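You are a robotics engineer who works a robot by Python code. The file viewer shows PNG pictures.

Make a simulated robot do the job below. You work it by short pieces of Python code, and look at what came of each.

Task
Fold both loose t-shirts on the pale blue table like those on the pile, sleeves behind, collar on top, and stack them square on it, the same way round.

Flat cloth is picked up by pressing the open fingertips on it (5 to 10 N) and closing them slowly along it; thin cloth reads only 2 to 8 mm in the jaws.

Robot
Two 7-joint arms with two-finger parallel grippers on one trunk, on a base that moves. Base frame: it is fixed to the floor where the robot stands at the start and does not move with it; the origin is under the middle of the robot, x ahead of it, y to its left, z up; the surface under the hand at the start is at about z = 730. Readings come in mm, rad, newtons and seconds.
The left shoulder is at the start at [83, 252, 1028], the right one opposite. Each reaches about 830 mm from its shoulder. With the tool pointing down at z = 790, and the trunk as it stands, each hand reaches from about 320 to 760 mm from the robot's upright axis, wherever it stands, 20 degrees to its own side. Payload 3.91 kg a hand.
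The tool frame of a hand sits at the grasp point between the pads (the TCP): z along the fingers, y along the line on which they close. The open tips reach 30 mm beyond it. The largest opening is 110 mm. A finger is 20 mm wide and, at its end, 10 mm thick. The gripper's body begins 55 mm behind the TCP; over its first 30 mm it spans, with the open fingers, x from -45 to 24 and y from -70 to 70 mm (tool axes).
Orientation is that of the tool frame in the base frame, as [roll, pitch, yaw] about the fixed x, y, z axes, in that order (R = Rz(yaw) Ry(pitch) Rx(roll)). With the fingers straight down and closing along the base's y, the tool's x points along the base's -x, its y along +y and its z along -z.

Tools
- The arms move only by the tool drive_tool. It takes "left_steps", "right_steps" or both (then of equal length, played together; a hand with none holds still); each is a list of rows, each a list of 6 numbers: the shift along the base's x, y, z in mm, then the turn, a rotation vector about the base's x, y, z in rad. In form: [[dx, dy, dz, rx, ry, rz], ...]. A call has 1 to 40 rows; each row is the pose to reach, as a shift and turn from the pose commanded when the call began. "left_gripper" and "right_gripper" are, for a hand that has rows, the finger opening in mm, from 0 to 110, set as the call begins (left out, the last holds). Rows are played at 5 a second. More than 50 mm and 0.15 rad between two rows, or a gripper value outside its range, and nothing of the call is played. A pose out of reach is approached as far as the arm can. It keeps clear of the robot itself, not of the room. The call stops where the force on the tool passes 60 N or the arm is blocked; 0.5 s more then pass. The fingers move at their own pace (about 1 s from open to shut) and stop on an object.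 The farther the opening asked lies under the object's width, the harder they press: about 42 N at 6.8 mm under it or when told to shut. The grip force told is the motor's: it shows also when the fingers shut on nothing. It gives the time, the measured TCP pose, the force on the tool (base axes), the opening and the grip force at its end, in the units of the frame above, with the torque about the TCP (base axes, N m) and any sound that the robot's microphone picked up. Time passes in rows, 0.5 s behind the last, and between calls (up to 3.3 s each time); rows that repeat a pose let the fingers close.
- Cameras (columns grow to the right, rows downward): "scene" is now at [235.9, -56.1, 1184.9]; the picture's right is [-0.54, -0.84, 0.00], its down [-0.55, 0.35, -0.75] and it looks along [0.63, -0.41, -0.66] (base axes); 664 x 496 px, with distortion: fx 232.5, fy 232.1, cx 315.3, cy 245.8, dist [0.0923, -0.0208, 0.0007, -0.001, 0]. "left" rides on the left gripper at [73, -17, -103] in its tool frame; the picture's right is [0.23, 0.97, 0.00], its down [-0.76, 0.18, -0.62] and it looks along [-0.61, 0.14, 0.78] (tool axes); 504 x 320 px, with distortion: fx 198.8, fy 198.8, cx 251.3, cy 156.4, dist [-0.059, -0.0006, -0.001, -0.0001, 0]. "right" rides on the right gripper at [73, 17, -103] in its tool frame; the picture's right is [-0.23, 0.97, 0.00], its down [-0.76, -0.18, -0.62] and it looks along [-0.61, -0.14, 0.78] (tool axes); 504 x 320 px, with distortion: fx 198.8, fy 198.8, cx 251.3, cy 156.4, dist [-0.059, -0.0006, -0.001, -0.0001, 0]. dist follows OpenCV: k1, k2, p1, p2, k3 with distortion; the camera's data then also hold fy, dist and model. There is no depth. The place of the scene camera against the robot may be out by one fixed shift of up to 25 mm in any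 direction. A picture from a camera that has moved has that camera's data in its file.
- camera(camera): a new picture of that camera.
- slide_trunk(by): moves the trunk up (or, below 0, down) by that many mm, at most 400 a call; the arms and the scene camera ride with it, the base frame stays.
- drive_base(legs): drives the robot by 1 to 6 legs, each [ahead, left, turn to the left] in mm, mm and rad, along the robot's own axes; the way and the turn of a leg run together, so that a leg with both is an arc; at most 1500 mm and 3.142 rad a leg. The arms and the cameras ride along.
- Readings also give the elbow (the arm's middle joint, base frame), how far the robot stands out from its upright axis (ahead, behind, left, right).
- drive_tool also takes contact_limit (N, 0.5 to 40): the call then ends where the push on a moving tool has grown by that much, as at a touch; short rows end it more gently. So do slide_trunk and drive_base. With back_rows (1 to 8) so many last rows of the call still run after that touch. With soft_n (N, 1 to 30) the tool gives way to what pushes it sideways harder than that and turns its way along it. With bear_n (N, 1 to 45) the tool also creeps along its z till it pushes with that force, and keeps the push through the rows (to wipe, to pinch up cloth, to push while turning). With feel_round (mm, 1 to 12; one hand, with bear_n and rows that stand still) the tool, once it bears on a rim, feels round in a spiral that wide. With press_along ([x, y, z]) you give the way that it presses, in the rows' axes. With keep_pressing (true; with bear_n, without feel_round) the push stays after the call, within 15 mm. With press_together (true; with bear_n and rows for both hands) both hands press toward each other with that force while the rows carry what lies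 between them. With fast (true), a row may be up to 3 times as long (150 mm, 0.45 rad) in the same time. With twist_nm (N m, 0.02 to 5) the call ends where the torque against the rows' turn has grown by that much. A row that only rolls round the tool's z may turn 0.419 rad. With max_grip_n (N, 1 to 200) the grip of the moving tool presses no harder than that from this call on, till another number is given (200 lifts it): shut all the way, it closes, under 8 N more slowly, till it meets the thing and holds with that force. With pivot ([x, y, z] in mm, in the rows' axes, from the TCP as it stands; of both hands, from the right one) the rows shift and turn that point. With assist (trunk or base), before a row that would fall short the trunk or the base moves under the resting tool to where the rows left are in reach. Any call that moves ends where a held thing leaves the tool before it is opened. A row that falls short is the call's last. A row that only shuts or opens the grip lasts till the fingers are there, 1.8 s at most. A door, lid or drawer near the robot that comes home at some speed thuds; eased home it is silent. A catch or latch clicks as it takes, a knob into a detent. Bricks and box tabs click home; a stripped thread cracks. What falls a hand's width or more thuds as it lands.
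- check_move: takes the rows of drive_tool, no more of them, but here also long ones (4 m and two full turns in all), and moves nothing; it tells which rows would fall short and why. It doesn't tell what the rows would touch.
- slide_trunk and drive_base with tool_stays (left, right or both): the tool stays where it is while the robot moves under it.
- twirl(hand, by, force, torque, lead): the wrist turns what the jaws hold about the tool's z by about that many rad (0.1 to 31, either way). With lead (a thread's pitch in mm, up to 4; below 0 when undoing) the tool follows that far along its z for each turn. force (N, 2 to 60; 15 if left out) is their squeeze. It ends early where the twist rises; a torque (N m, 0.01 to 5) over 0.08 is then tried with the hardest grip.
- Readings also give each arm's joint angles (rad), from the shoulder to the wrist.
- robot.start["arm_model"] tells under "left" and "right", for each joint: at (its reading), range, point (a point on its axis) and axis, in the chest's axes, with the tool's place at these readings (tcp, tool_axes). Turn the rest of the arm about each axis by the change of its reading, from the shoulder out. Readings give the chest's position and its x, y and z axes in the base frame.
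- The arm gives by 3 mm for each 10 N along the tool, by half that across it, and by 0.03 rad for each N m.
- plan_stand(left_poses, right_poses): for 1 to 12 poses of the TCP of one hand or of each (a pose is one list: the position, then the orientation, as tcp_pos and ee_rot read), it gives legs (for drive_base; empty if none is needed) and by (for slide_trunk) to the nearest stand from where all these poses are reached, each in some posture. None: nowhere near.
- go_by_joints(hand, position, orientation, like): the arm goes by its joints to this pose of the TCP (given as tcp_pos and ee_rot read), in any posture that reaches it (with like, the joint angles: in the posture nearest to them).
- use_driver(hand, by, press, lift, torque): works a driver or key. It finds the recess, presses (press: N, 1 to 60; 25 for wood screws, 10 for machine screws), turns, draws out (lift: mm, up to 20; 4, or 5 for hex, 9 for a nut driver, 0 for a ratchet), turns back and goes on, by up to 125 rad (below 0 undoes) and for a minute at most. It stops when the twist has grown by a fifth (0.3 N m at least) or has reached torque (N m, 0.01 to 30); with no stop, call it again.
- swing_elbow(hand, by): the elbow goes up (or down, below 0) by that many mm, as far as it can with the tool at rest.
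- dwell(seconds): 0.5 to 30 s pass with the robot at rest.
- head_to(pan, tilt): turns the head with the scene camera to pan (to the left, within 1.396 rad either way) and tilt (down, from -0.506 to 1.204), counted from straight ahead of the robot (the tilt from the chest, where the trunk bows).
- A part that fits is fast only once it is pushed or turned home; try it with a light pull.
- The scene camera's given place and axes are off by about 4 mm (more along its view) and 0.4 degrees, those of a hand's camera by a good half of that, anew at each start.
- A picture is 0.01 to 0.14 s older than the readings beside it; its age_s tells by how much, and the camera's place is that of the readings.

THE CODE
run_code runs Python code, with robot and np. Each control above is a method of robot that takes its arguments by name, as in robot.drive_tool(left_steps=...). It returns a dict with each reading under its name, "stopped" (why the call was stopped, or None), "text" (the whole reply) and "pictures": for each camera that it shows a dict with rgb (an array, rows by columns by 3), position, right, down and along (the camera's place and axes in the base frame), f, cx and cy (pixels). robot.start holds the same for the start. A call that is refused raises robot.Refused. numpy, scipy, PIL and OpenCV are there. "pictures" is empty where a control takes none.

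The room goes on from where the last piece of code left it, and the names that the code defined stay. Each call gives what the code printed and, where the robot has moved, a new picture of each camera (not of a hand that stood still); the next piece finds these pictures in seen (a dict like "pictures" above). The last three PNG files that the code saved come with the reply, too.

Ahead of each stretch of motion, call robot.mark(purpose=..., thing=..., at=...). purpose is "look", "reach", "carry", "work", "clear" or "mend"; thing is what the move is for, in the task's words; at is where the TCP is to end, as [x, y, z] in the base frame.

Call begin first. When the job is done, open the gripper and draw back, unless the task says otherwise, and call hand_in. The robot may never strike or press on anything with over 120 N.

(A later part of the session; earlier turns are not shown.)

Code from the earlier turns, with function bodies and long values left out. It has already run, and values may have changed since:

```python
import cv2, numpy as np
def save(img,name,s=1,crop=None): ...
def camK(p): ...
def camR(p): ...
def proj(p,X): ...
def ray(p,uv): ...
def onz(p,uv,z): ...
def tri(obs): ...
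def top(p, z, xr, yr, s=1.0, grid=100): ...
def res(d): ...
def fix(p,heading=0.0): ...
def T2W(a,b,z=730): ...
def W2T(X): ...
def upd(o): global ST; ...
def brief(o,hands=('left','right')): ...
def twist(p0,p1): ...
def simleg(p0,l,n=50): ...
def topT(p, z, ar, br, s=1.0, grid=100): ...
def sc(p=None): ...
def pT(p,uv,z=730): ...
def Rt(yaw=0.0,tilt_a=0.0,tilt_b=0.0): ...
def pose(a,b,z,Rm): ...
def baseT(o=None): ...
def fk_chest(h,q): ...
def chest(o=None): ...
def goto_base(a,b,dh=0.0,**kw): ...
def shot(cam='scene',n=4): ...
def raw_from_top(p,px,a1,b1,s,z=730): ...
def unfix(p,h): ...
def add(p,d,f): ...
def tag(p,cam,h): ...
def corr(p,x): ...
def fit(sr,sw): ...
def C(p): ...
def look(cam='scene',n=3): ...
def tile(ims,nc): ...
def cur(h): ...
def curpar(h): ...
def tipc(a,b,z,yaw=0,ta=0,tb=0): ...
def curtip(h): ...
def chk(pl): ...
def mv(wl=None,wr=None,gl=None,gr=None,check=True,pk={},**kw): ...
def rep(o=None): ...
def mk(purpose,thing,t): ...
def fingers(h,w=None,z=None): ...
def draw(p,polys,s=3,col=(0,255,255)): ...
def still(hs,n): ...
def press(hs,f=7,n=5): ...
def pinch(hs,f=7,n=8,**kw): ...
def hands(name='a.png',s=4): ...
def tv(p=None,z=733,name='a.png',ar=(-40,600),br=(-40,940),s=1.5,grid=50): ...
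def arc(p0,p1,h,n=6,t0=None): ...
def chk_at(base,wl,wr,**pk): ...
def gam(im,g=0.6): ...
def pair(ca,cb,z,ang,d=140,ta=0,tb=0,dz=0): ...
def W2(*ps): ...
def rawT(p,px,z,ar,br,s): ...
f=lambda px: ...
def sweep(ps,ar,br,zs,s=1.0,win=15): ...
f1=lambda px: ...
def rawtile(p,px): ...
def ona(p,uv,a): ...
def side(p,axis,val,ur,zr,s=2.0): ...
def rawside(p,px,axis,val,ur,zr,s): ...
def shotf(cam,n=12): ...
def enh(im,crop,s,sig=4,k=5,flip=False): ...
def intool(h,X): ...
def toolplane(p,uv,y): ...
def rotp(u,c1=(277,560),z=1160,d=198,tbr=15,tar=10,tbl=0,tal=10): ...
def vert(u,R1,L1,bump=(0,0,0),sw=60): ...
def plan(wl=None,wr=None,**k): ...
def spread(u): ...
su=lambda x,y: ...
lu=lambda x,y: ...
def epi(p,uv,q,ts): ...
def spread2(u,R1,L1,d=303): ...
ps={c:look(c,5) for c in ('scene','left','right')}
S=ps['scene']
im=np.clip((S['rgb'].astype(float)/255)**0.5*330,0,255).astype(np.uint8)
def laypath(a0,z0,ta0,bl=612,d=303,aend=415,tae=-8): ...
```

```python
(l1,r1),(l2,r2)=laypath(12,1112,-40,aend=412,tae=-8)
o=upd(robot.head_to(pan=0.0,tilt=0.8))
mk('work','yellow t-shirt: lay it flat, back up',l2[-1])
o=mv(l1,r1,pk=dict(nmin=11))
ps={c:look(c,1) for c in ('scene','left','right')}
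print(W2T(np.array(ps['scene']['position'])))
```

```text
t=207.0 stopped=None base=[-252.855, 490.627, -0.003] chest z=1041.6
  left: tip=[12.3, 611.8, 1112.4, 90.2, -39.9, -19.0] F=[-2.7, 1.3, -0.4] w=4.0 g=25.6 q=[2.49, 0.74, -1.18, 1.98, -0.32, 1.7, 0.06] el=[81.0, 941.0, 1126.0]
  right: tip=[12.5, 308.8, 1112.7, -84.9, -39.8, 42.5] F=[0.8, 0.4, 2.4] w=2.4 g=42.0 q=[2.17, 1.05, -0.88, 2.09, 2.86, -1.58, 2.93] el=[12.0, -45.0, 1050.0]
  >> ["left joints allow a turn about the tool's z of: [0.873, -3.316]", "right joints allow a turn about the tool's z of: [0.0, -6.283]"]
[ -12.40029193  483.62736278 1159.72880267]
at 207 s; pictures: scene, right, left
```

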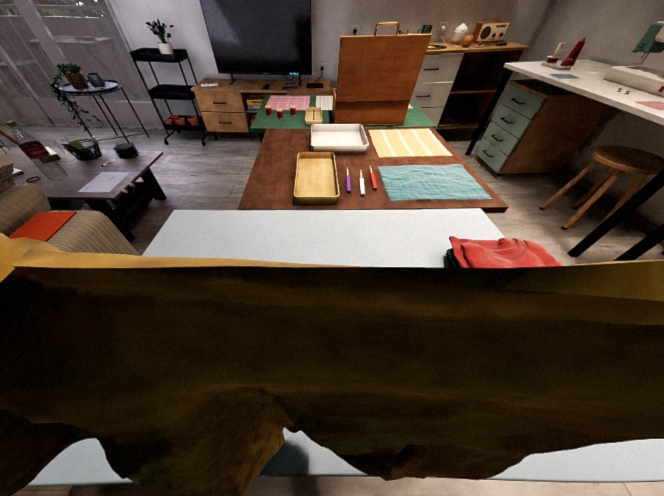

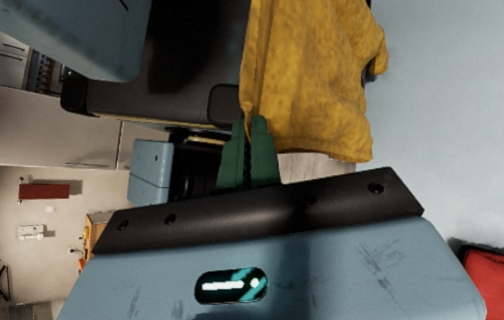

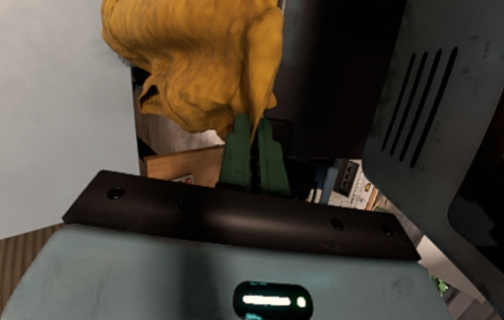

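```python
for _ in range(3): look('scene',3)
ps={c:look(c,3) for c in ('scene','left','right')}
save(gam(ps['left']['rgb'],0.7),'z1.png',6,(90,0,300,160))
save(gam(ps['right']['rgb'],0.7),'z2.png',6,(220,0,410,180))
save(gam(ps['scene']['rgb'],0.5),'z3.png',2,(0,230,664,496))
```

```text
at 211 s; pictures: z1.png, z2.png, z3.png
```

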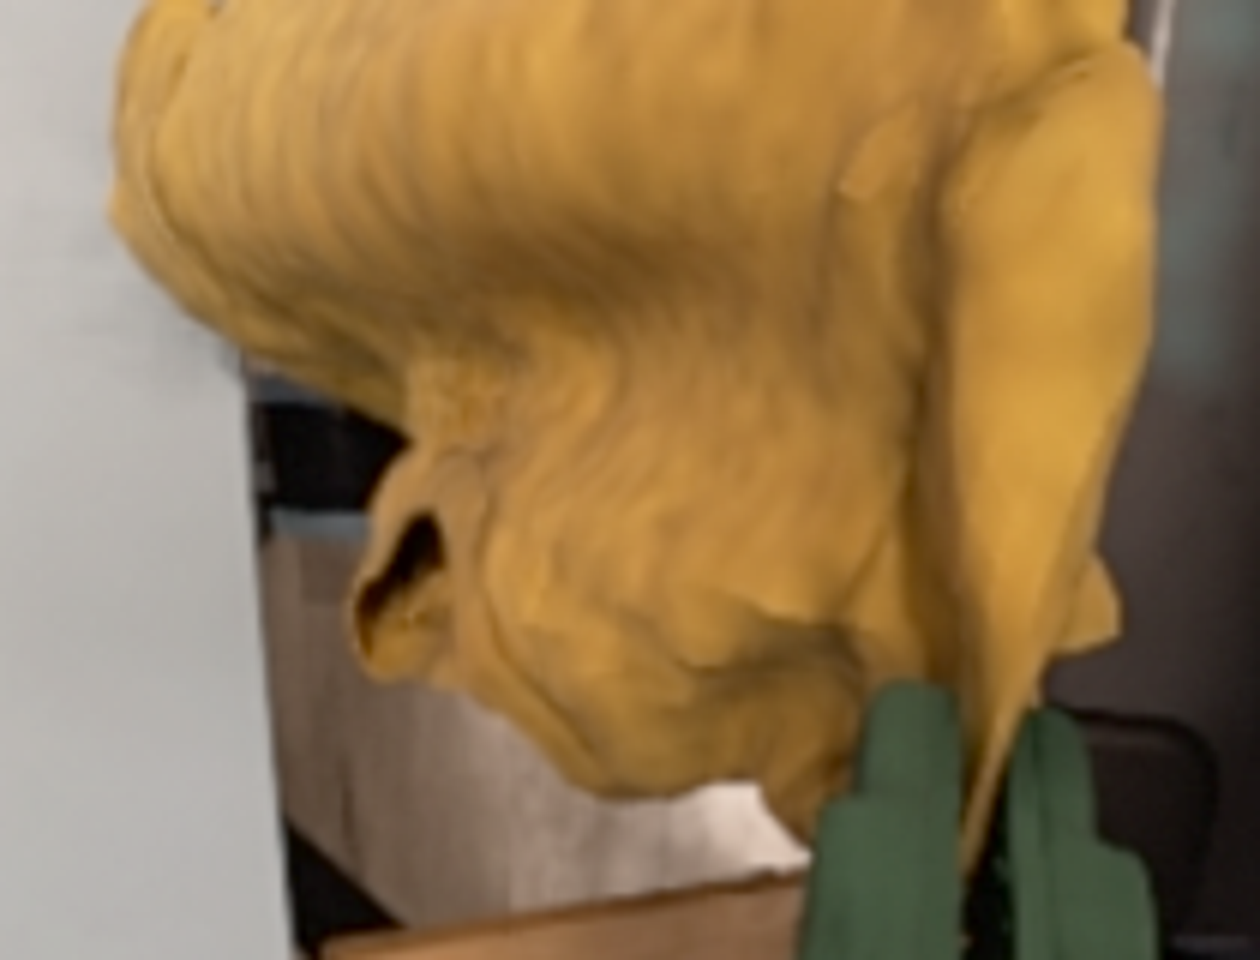

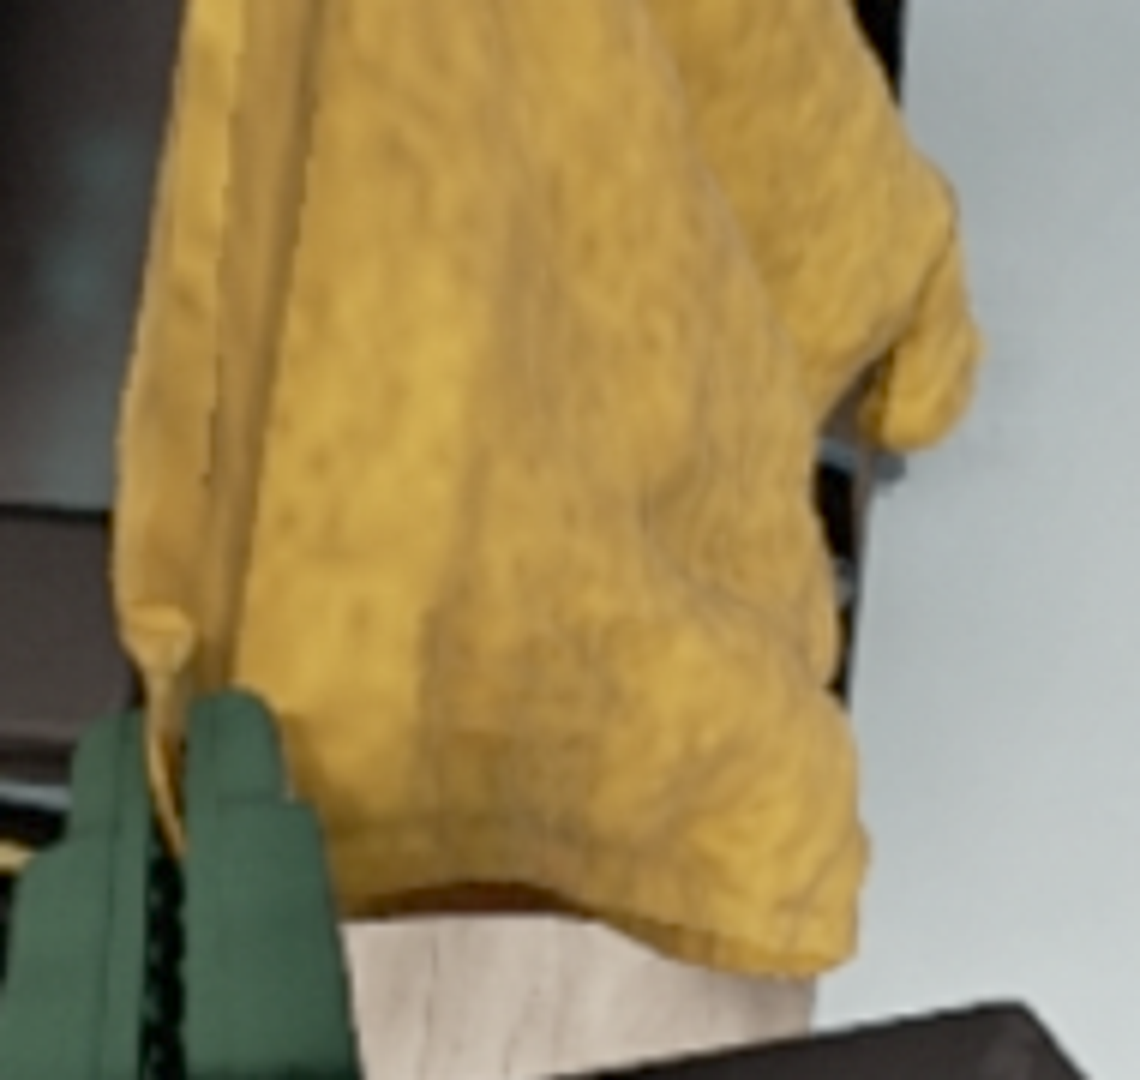

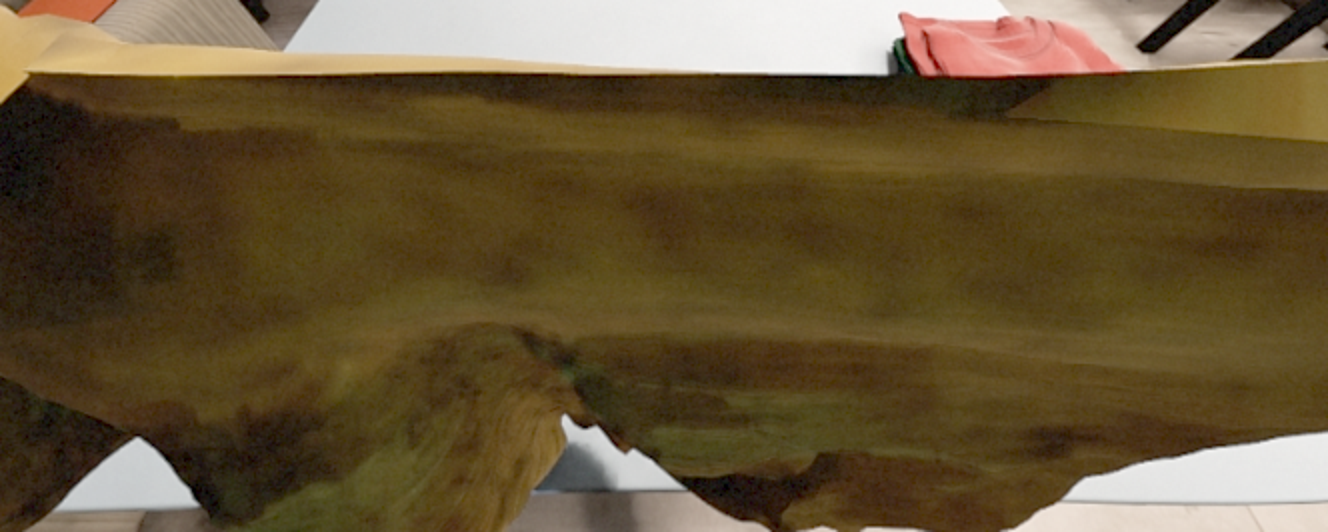

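```python
o=mv(l2,r2,pk=dict(step=33))
ps={c:look(c,3) for c in ('scene','left','right')}
tv(ps['scene'],735,'z1.png',(-20,560),(200,760),2.0)
```

```text
t=214.7 stopped=None base=[-252.895, 490.719, -0.003] chest z=1041.1
  left: tip=[412.2, 612.4, 753.9, 90.2, -8.3, -8.4] F=[-3.0, 1.5, -0.2] w=4.0 g=25.2 q=[2.08, 0.2, -1.61, 0.71, -1.39, 1.53, -1.06] el=[164.0, 770.0, 1000.0]
  right: tip=[411.5, 309.7, 752.2, -85.3, -8.3, 20.4] F=[2.5, -0.8, 1.8] w=2.4 g=41.9 q=[1.96, 0.34, -1.31, 0.75, 1.68, -1.56, 1.86] el=[147.0, 148.0, 970.0]
  >> ["left joints allow a turn about the tool's z of: [1.92, -4.014]", "right joints allow a turn about the tool's z of: [1.047, -4.712]"]
at 215 s; pictures: scene, right, left, z1.png
```

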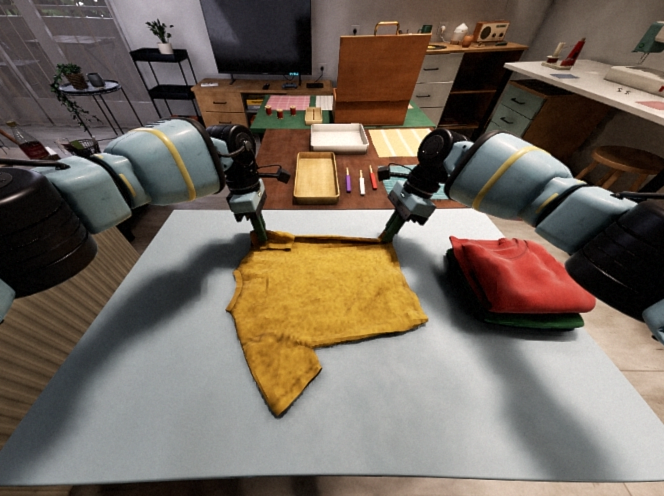

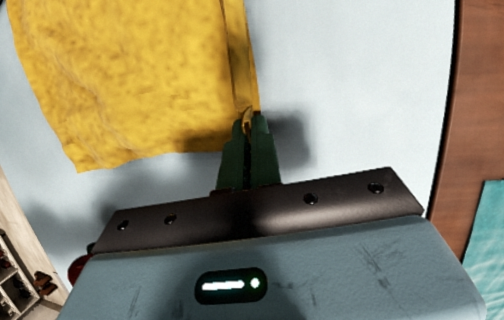

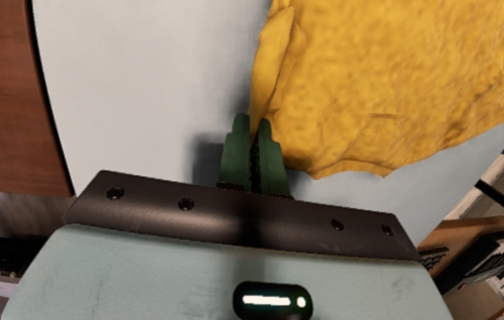

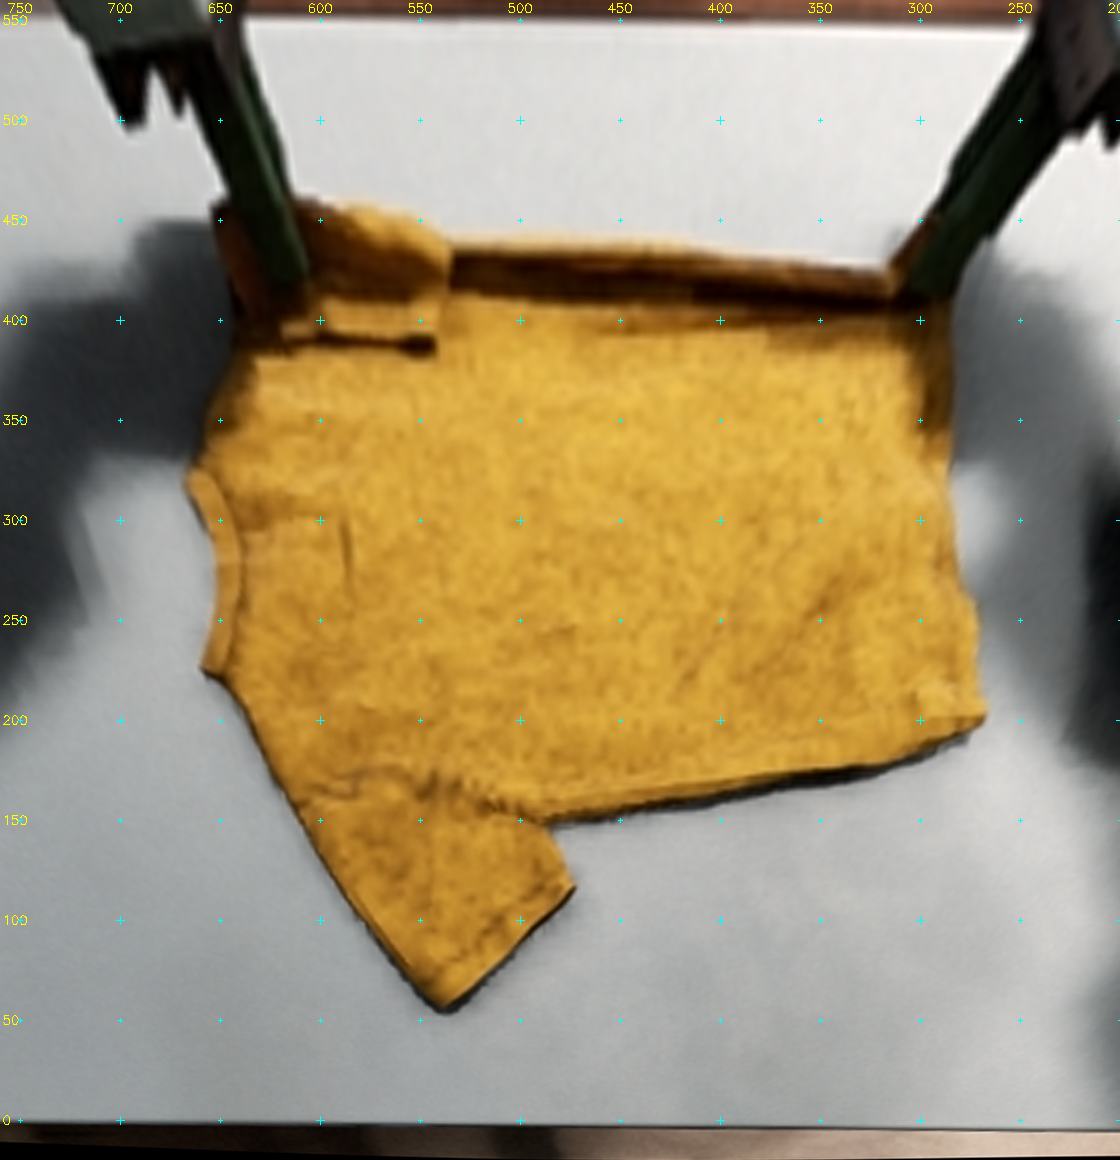

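```python
ps={c:look(c,6) for c in ('scene','left','right')}
save(gam(ps['scene']['rgb'],0.7),'z1.png',9,(305,280,440,365))
save(gam(ps['right']['rgb'],0.8),'z2.png',5,(0,0,290,200))
save(gam(ps['left']['rgb'],0.8),'z3.png',5,(220,0,504,200))
```

```text
at 215 s; pictures: z1.png, z2.png, z3.png
```

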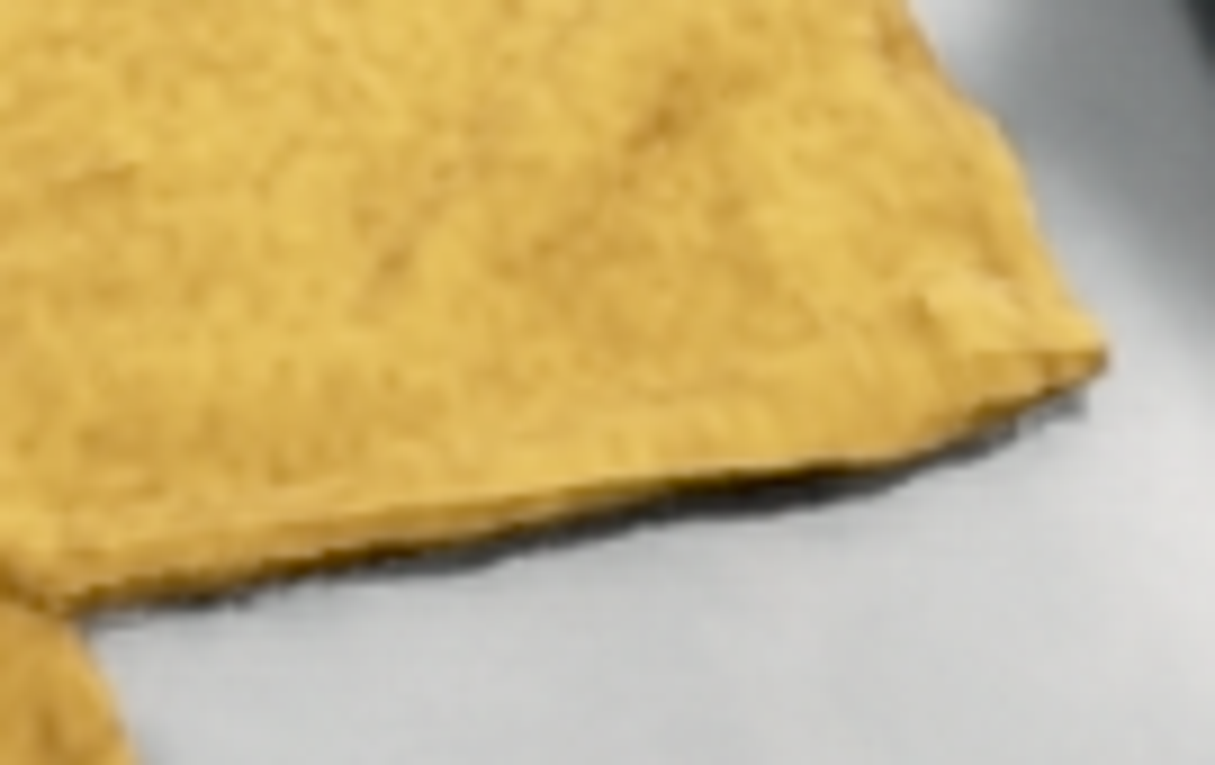

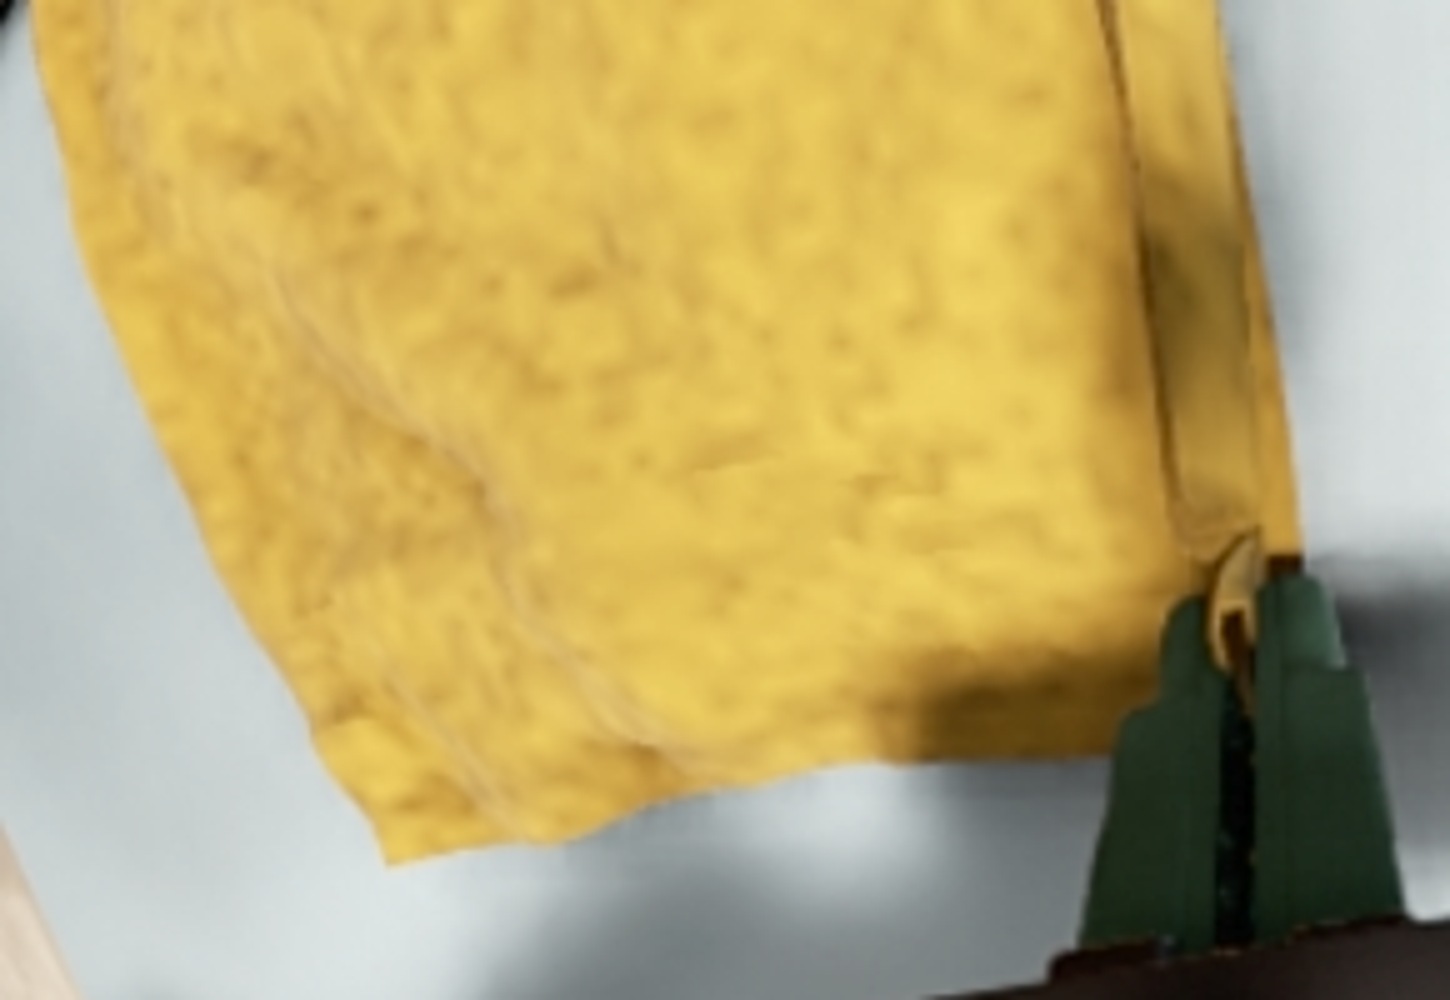

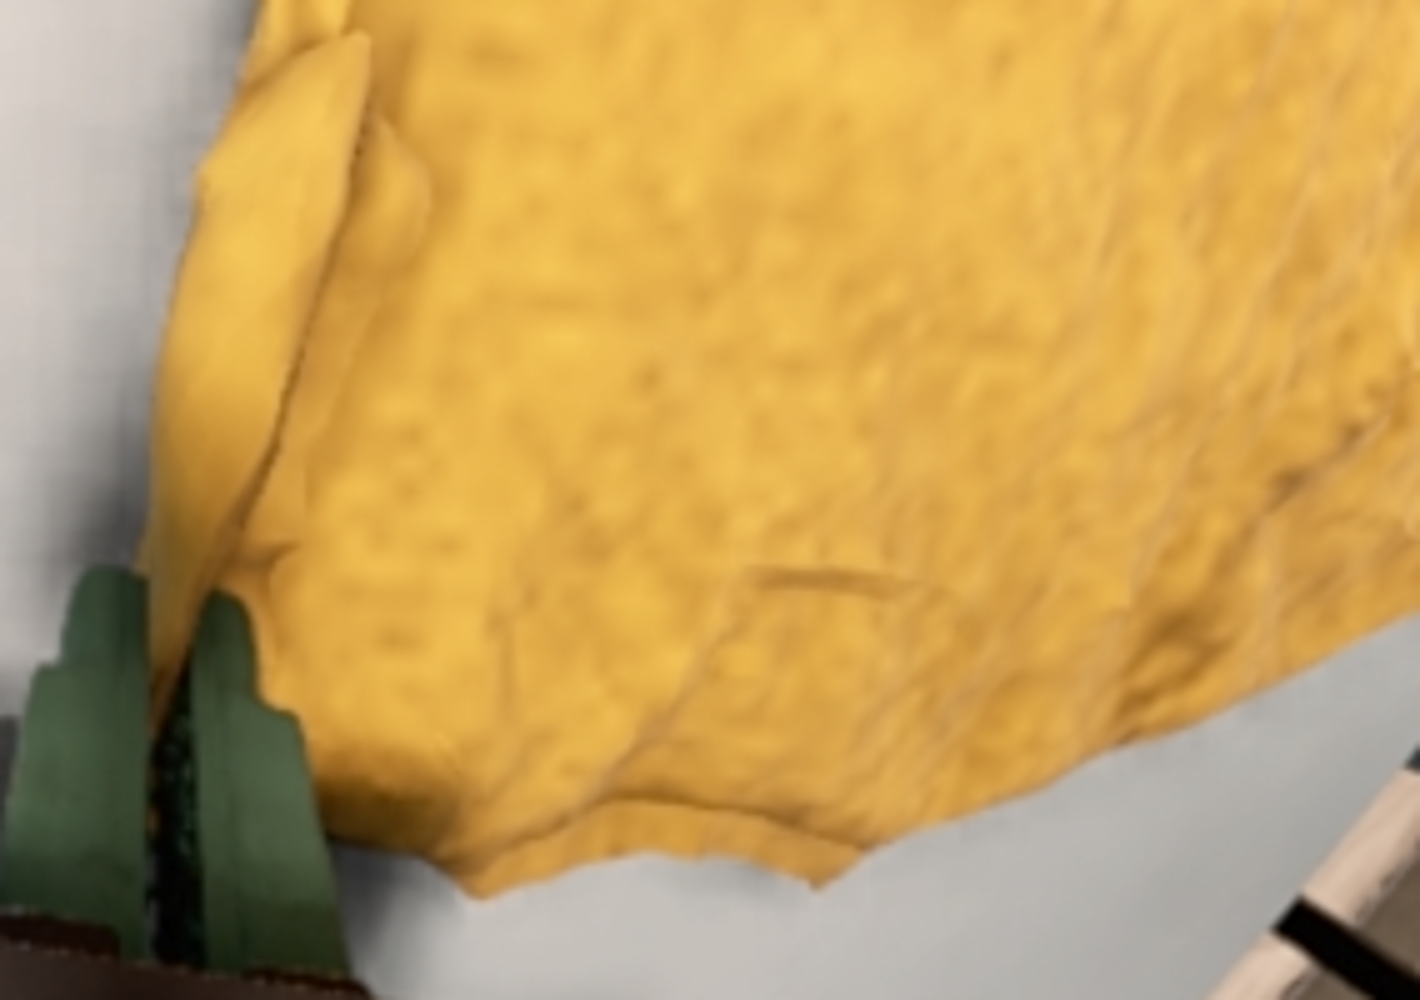

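```python
t=curtip('right');t[0]+=48
mk('work','yellow t-shirt: draw it out flat',t)
o=goto_base(-205,490.6);rep(o)
ps={c:look(c,4) for c in ('scene','left','right')}
tv(ps['scene'],735,'z1.png',(20,560),(200,760),2.0)
save(gam(ps['right']['rgb'],0.8),'z2.png',4,(0,0,290,200))
save(gam(ps['scene']['rgb'],0.7),'z3.png',7,(305,280,460,375))
```

```text
t=216.0 stopped=None base=[-205.28, 486.443, 0.001] chest z=1041.1
  left: tip=[459.8, 613.4, 753.0, 90.3, -8.3, -8.3] F=[-2.9, 1.3, -0.6] w=4.0 g=25.7 q=[2.08, 0.2, -1.61, 0.71, -1.39, 1.52, -1.06] el=[211.0, 771.0, 1000.0]
  right: tip=[459.9, 310.3, 751.3, -85.0, -8.6, 20.2] F=[2.0, -0.6, 1.0] w=2.4 g=41.4 q=[1.96, 0.34, -1.31, 0.74, 1.68, -1.56, 1.85] el=[195.0, 150.0, 970.0]
at 216 s; pictures: scene, right, left, z1.png, z2.png, z3.png
```

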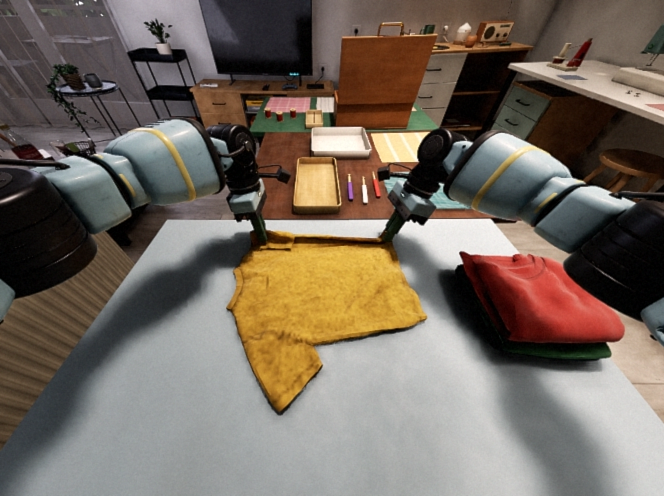

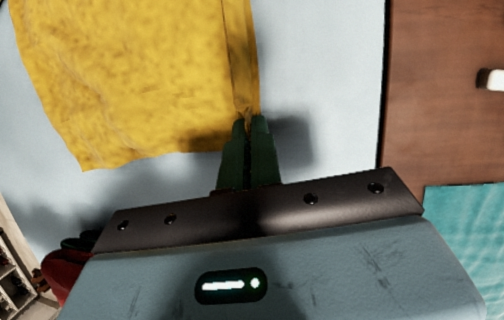

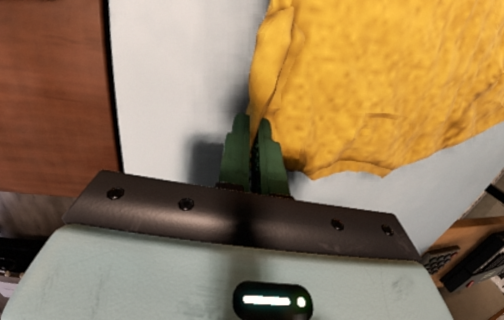

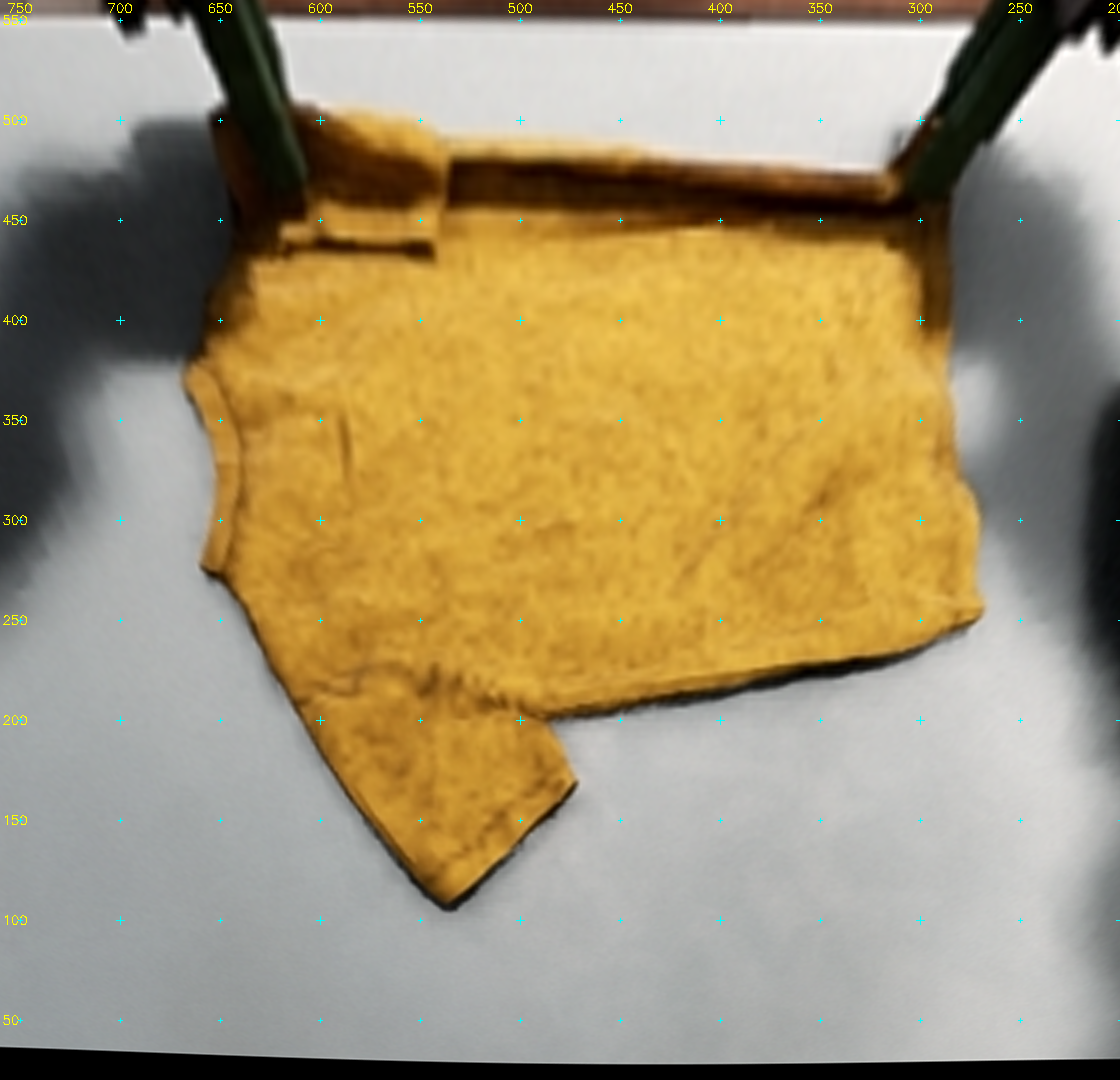

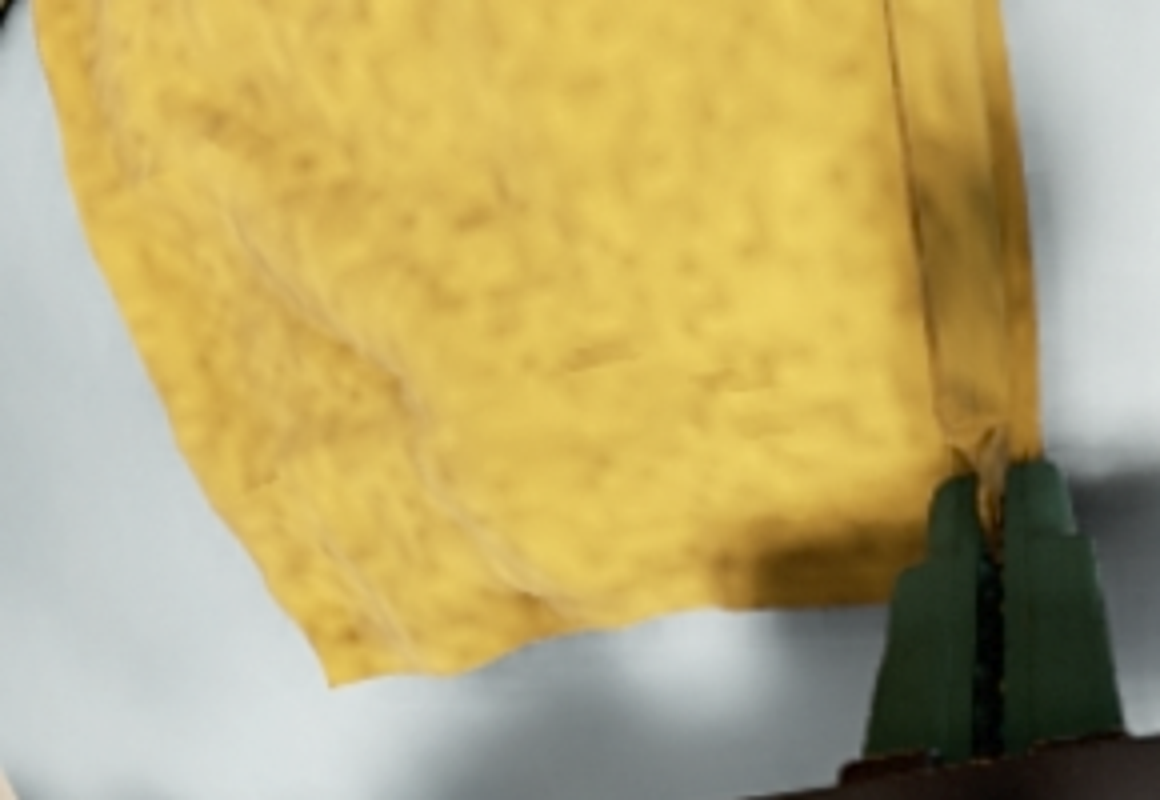

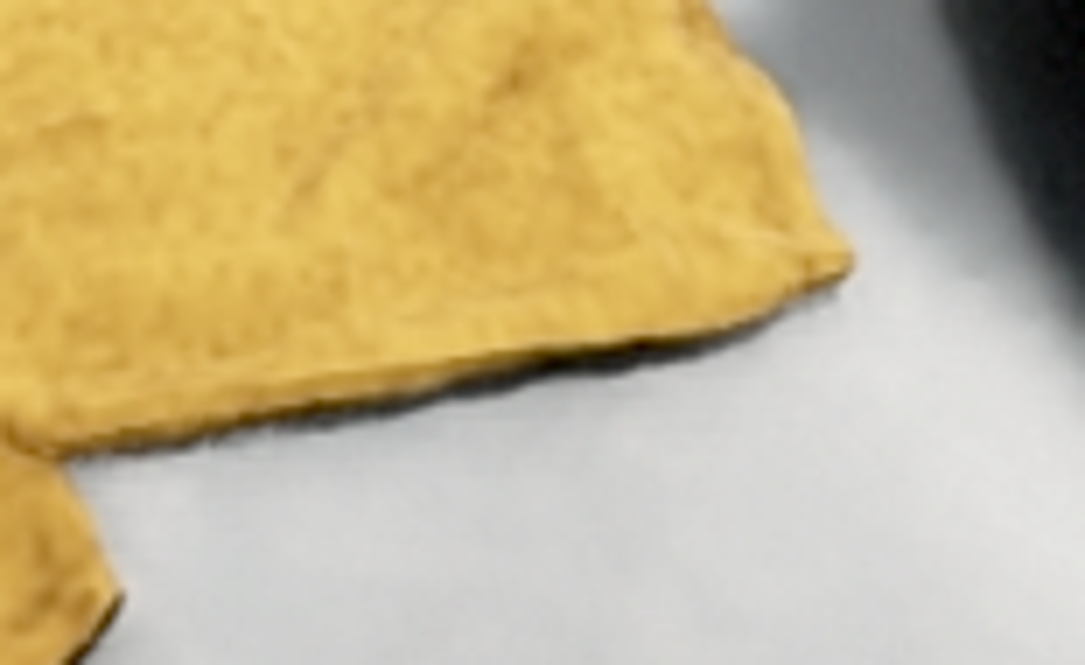

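```python
S=ps['scene'];Rp=ps['right'];Lp=ps['left']
su=lambda x,y:(305+(x+.5)/7-.5,280+(y+.5)/7-.5)
ru=lambda x,y:((x+.5)/4-.5,(y+.5)/4-.5)
for nm,a_,b_ in [('Y',(852,258),(330,686)),('hem bump',(765,80),(545,640))]:
    X,err=tri([(S,su(*a_)),(Rp,ru(*b_))]);print(nm,W2T(X).round(),np.round(err,1))
for z in (733,745,755):
    print(z,'scene',[pT(S,su(*u),z)[:2].round().tolist() for u in [(852,258),(740,322),(600,342),(400,385),(70,452)]])
    print(z,'right',[pT(Rp,ru(*u),z)[:2].round().tolist() for u in [(330,686),(270,590),(185,455),(80,220),(35,20)]])
a=tv(Rp,738,None,(170,500),(230,480),3);b=tv(S,738,None,(170,500),(230,480),3)
save(np.hstack([a,b]),'z1.png')
```

```text
Y [251. 273. 741.] [1.1 1.1]
hem bump [316. 275. 726.] [4.8 4.8]
733 scene [[[256.0, 268.0, 733.0]], [[237.0, 304.0, 733.0]], [[231.0, 342.0, 733.0]], [[219.0, 397.0, 733.0]], [[203.0, 484.0, 733.0]]]
733 right [[[239.0, 271.0, 733.0]], [[229.0, 303.0, 733.0]], [[213.0, 345.0, 733.0]], [[199.0, 414.0, 733.0]], [[197.0, 471.0, 733.0]]]
745 scene [[[249.0, 274.0, 745.0]], [[231.0, 309.0, 745.0]], [[226.0, 346.0, 745.0]], [[214.0, 400.0, 745.0]], [[198.0, 484.0, 745.0]]]
745 right [[[257.0, 276.0, 745.0]], [[248.0, 305.0, 745.0]], [[233.0, 344.0, 745.0]], [[220.0, 408.0, 745.0]], [[218.0, 461.0, 745.0]]]
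755 scene [[[244.0, 279.0, 755.0]], [[227.0, 313.0, 755.0]], [[221.0, 350.0, 755.0]], [[210.0, 402.0, 755.0]], [[194.0, 484.0, 755.0]]]
755 right [[[272.0, 280.0, 755.0]], [[264.0, 307.0, 755.0]], [[250.0, 344.0, 755.0]], [[238.0, 404.0, 755.0]], [[236.0, 453.0, 755.0]]]
at 216 s; pictures: z1.png
```

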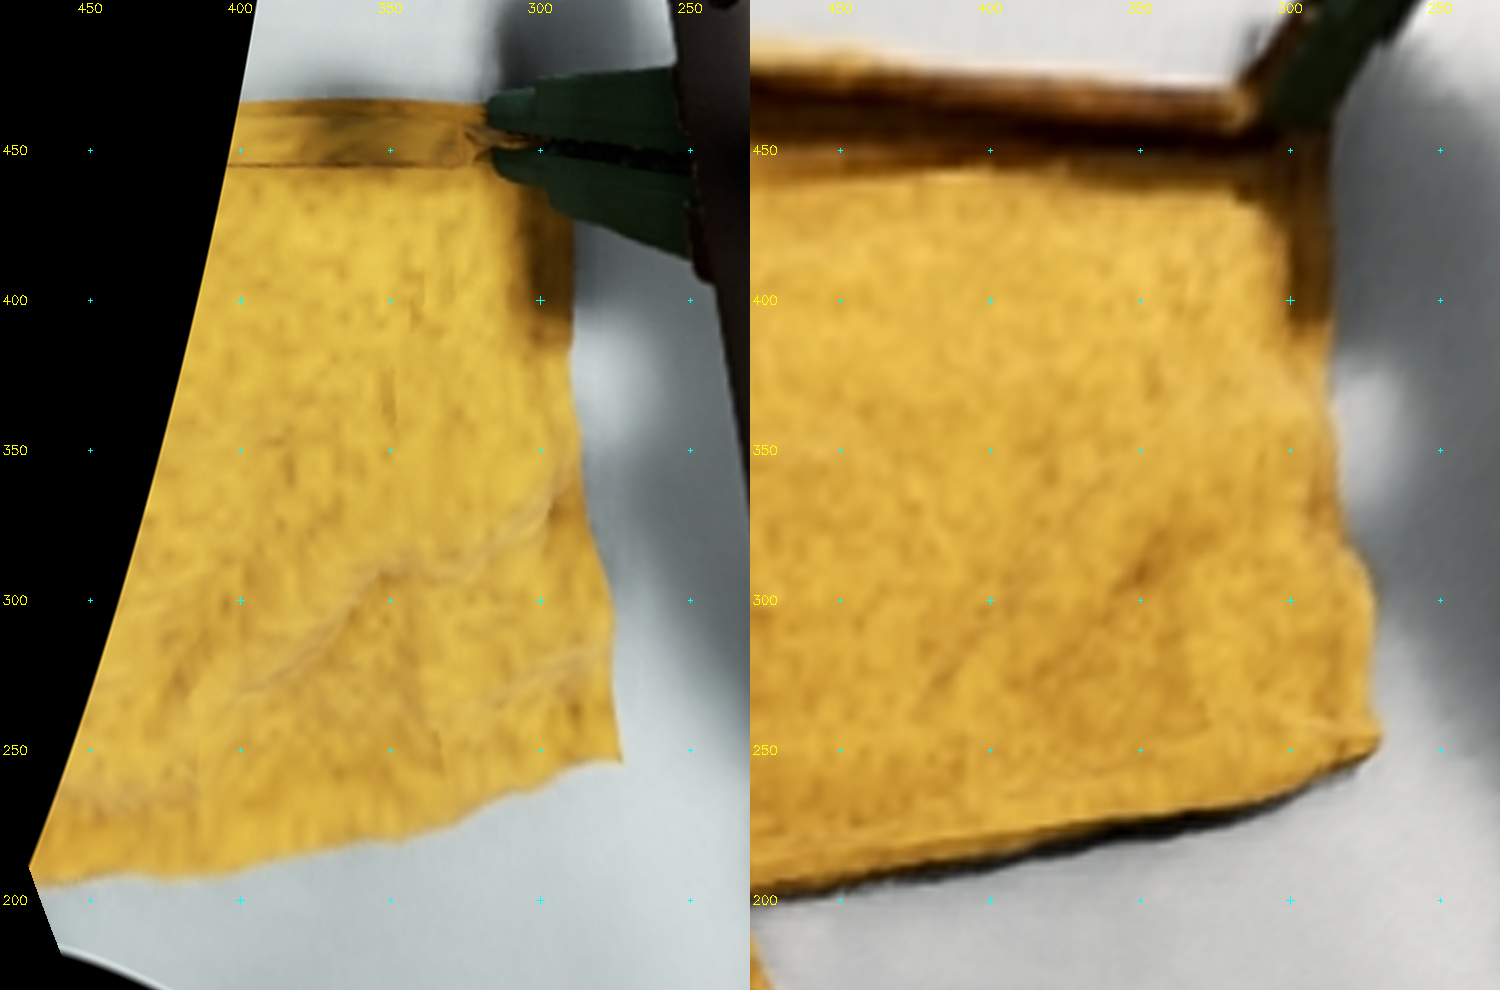

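```python
wl=[[452,612,778,90,-12,-8],[415,608,802,90,-18,-8],[365,600,802,90,-22,-7],[335,595,786,92,-20,-6],[338,596,764,94,-10,-4],[349,598,752,95,4,-2]]
wr=[[456,310,756,-85,-4,20],[442,308,761,-85,4,19],[424,306,762,-85,12,17],[411,305,759,-85,19,15],[405,304,754,-85,24,13],[403,304,750,-85,27,12]]
for a_,b_ in zip(wl,wr): print(round(np.linalg.norm(np.array(a_[:3])-b_[:3])),end=' ')
mk('work','yellow t-shirt: fold the far side onto the back',wl[-1])
o=mv(wl,wr,pk=dict(nmin=13))
ps={c:look(c,4) for c in ('scene','left','right')}
tv(ps['scene'],740,'z1.png',(80,520),(220,720),2.2)
save(gam(ps['left']['rgb'],0.8),'z2.png',5,(140,0,380,200))
save(gam(ps['right']['rgb'],0.8),'z3.png',5,(130,0,370,200))
```

```text
303 304 303 301 300 299 t=219.0 stopped=None base=[-205.057, 486.433, 0.001] chest z=1041.2
  left: tip=[349.2, 597.3, 753.3, 94.9, 4.2, -2.3] F=[-2.2, 0.7, 0.6] w=4.0 g=25.1 q=[2.12, 0.52, -1.68, 1.67, -1.67, 1.37, -0.31] el=[185.0, 874.0, 1014.0]
  right: tip=[402.8, 304.5, 751.2, -85.0, 26.9, 12.3] F=[2.6, -1.4, -0.2] w=2.4 g=41.8 q=[1.83, 0.8, -1.4, 1.84, 1.03, -1.14, 2.56] el=[117.0, 15.0, 951.0]
  >> ["left joints allow a turn about the tool's z of: [2.618, -3.316]", "right joints allow a turn about the tool's z of: [0.524, -5.934]"]
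at 219 s; pictures: scene, right, left, z1.png, z2.png, z3.png
```

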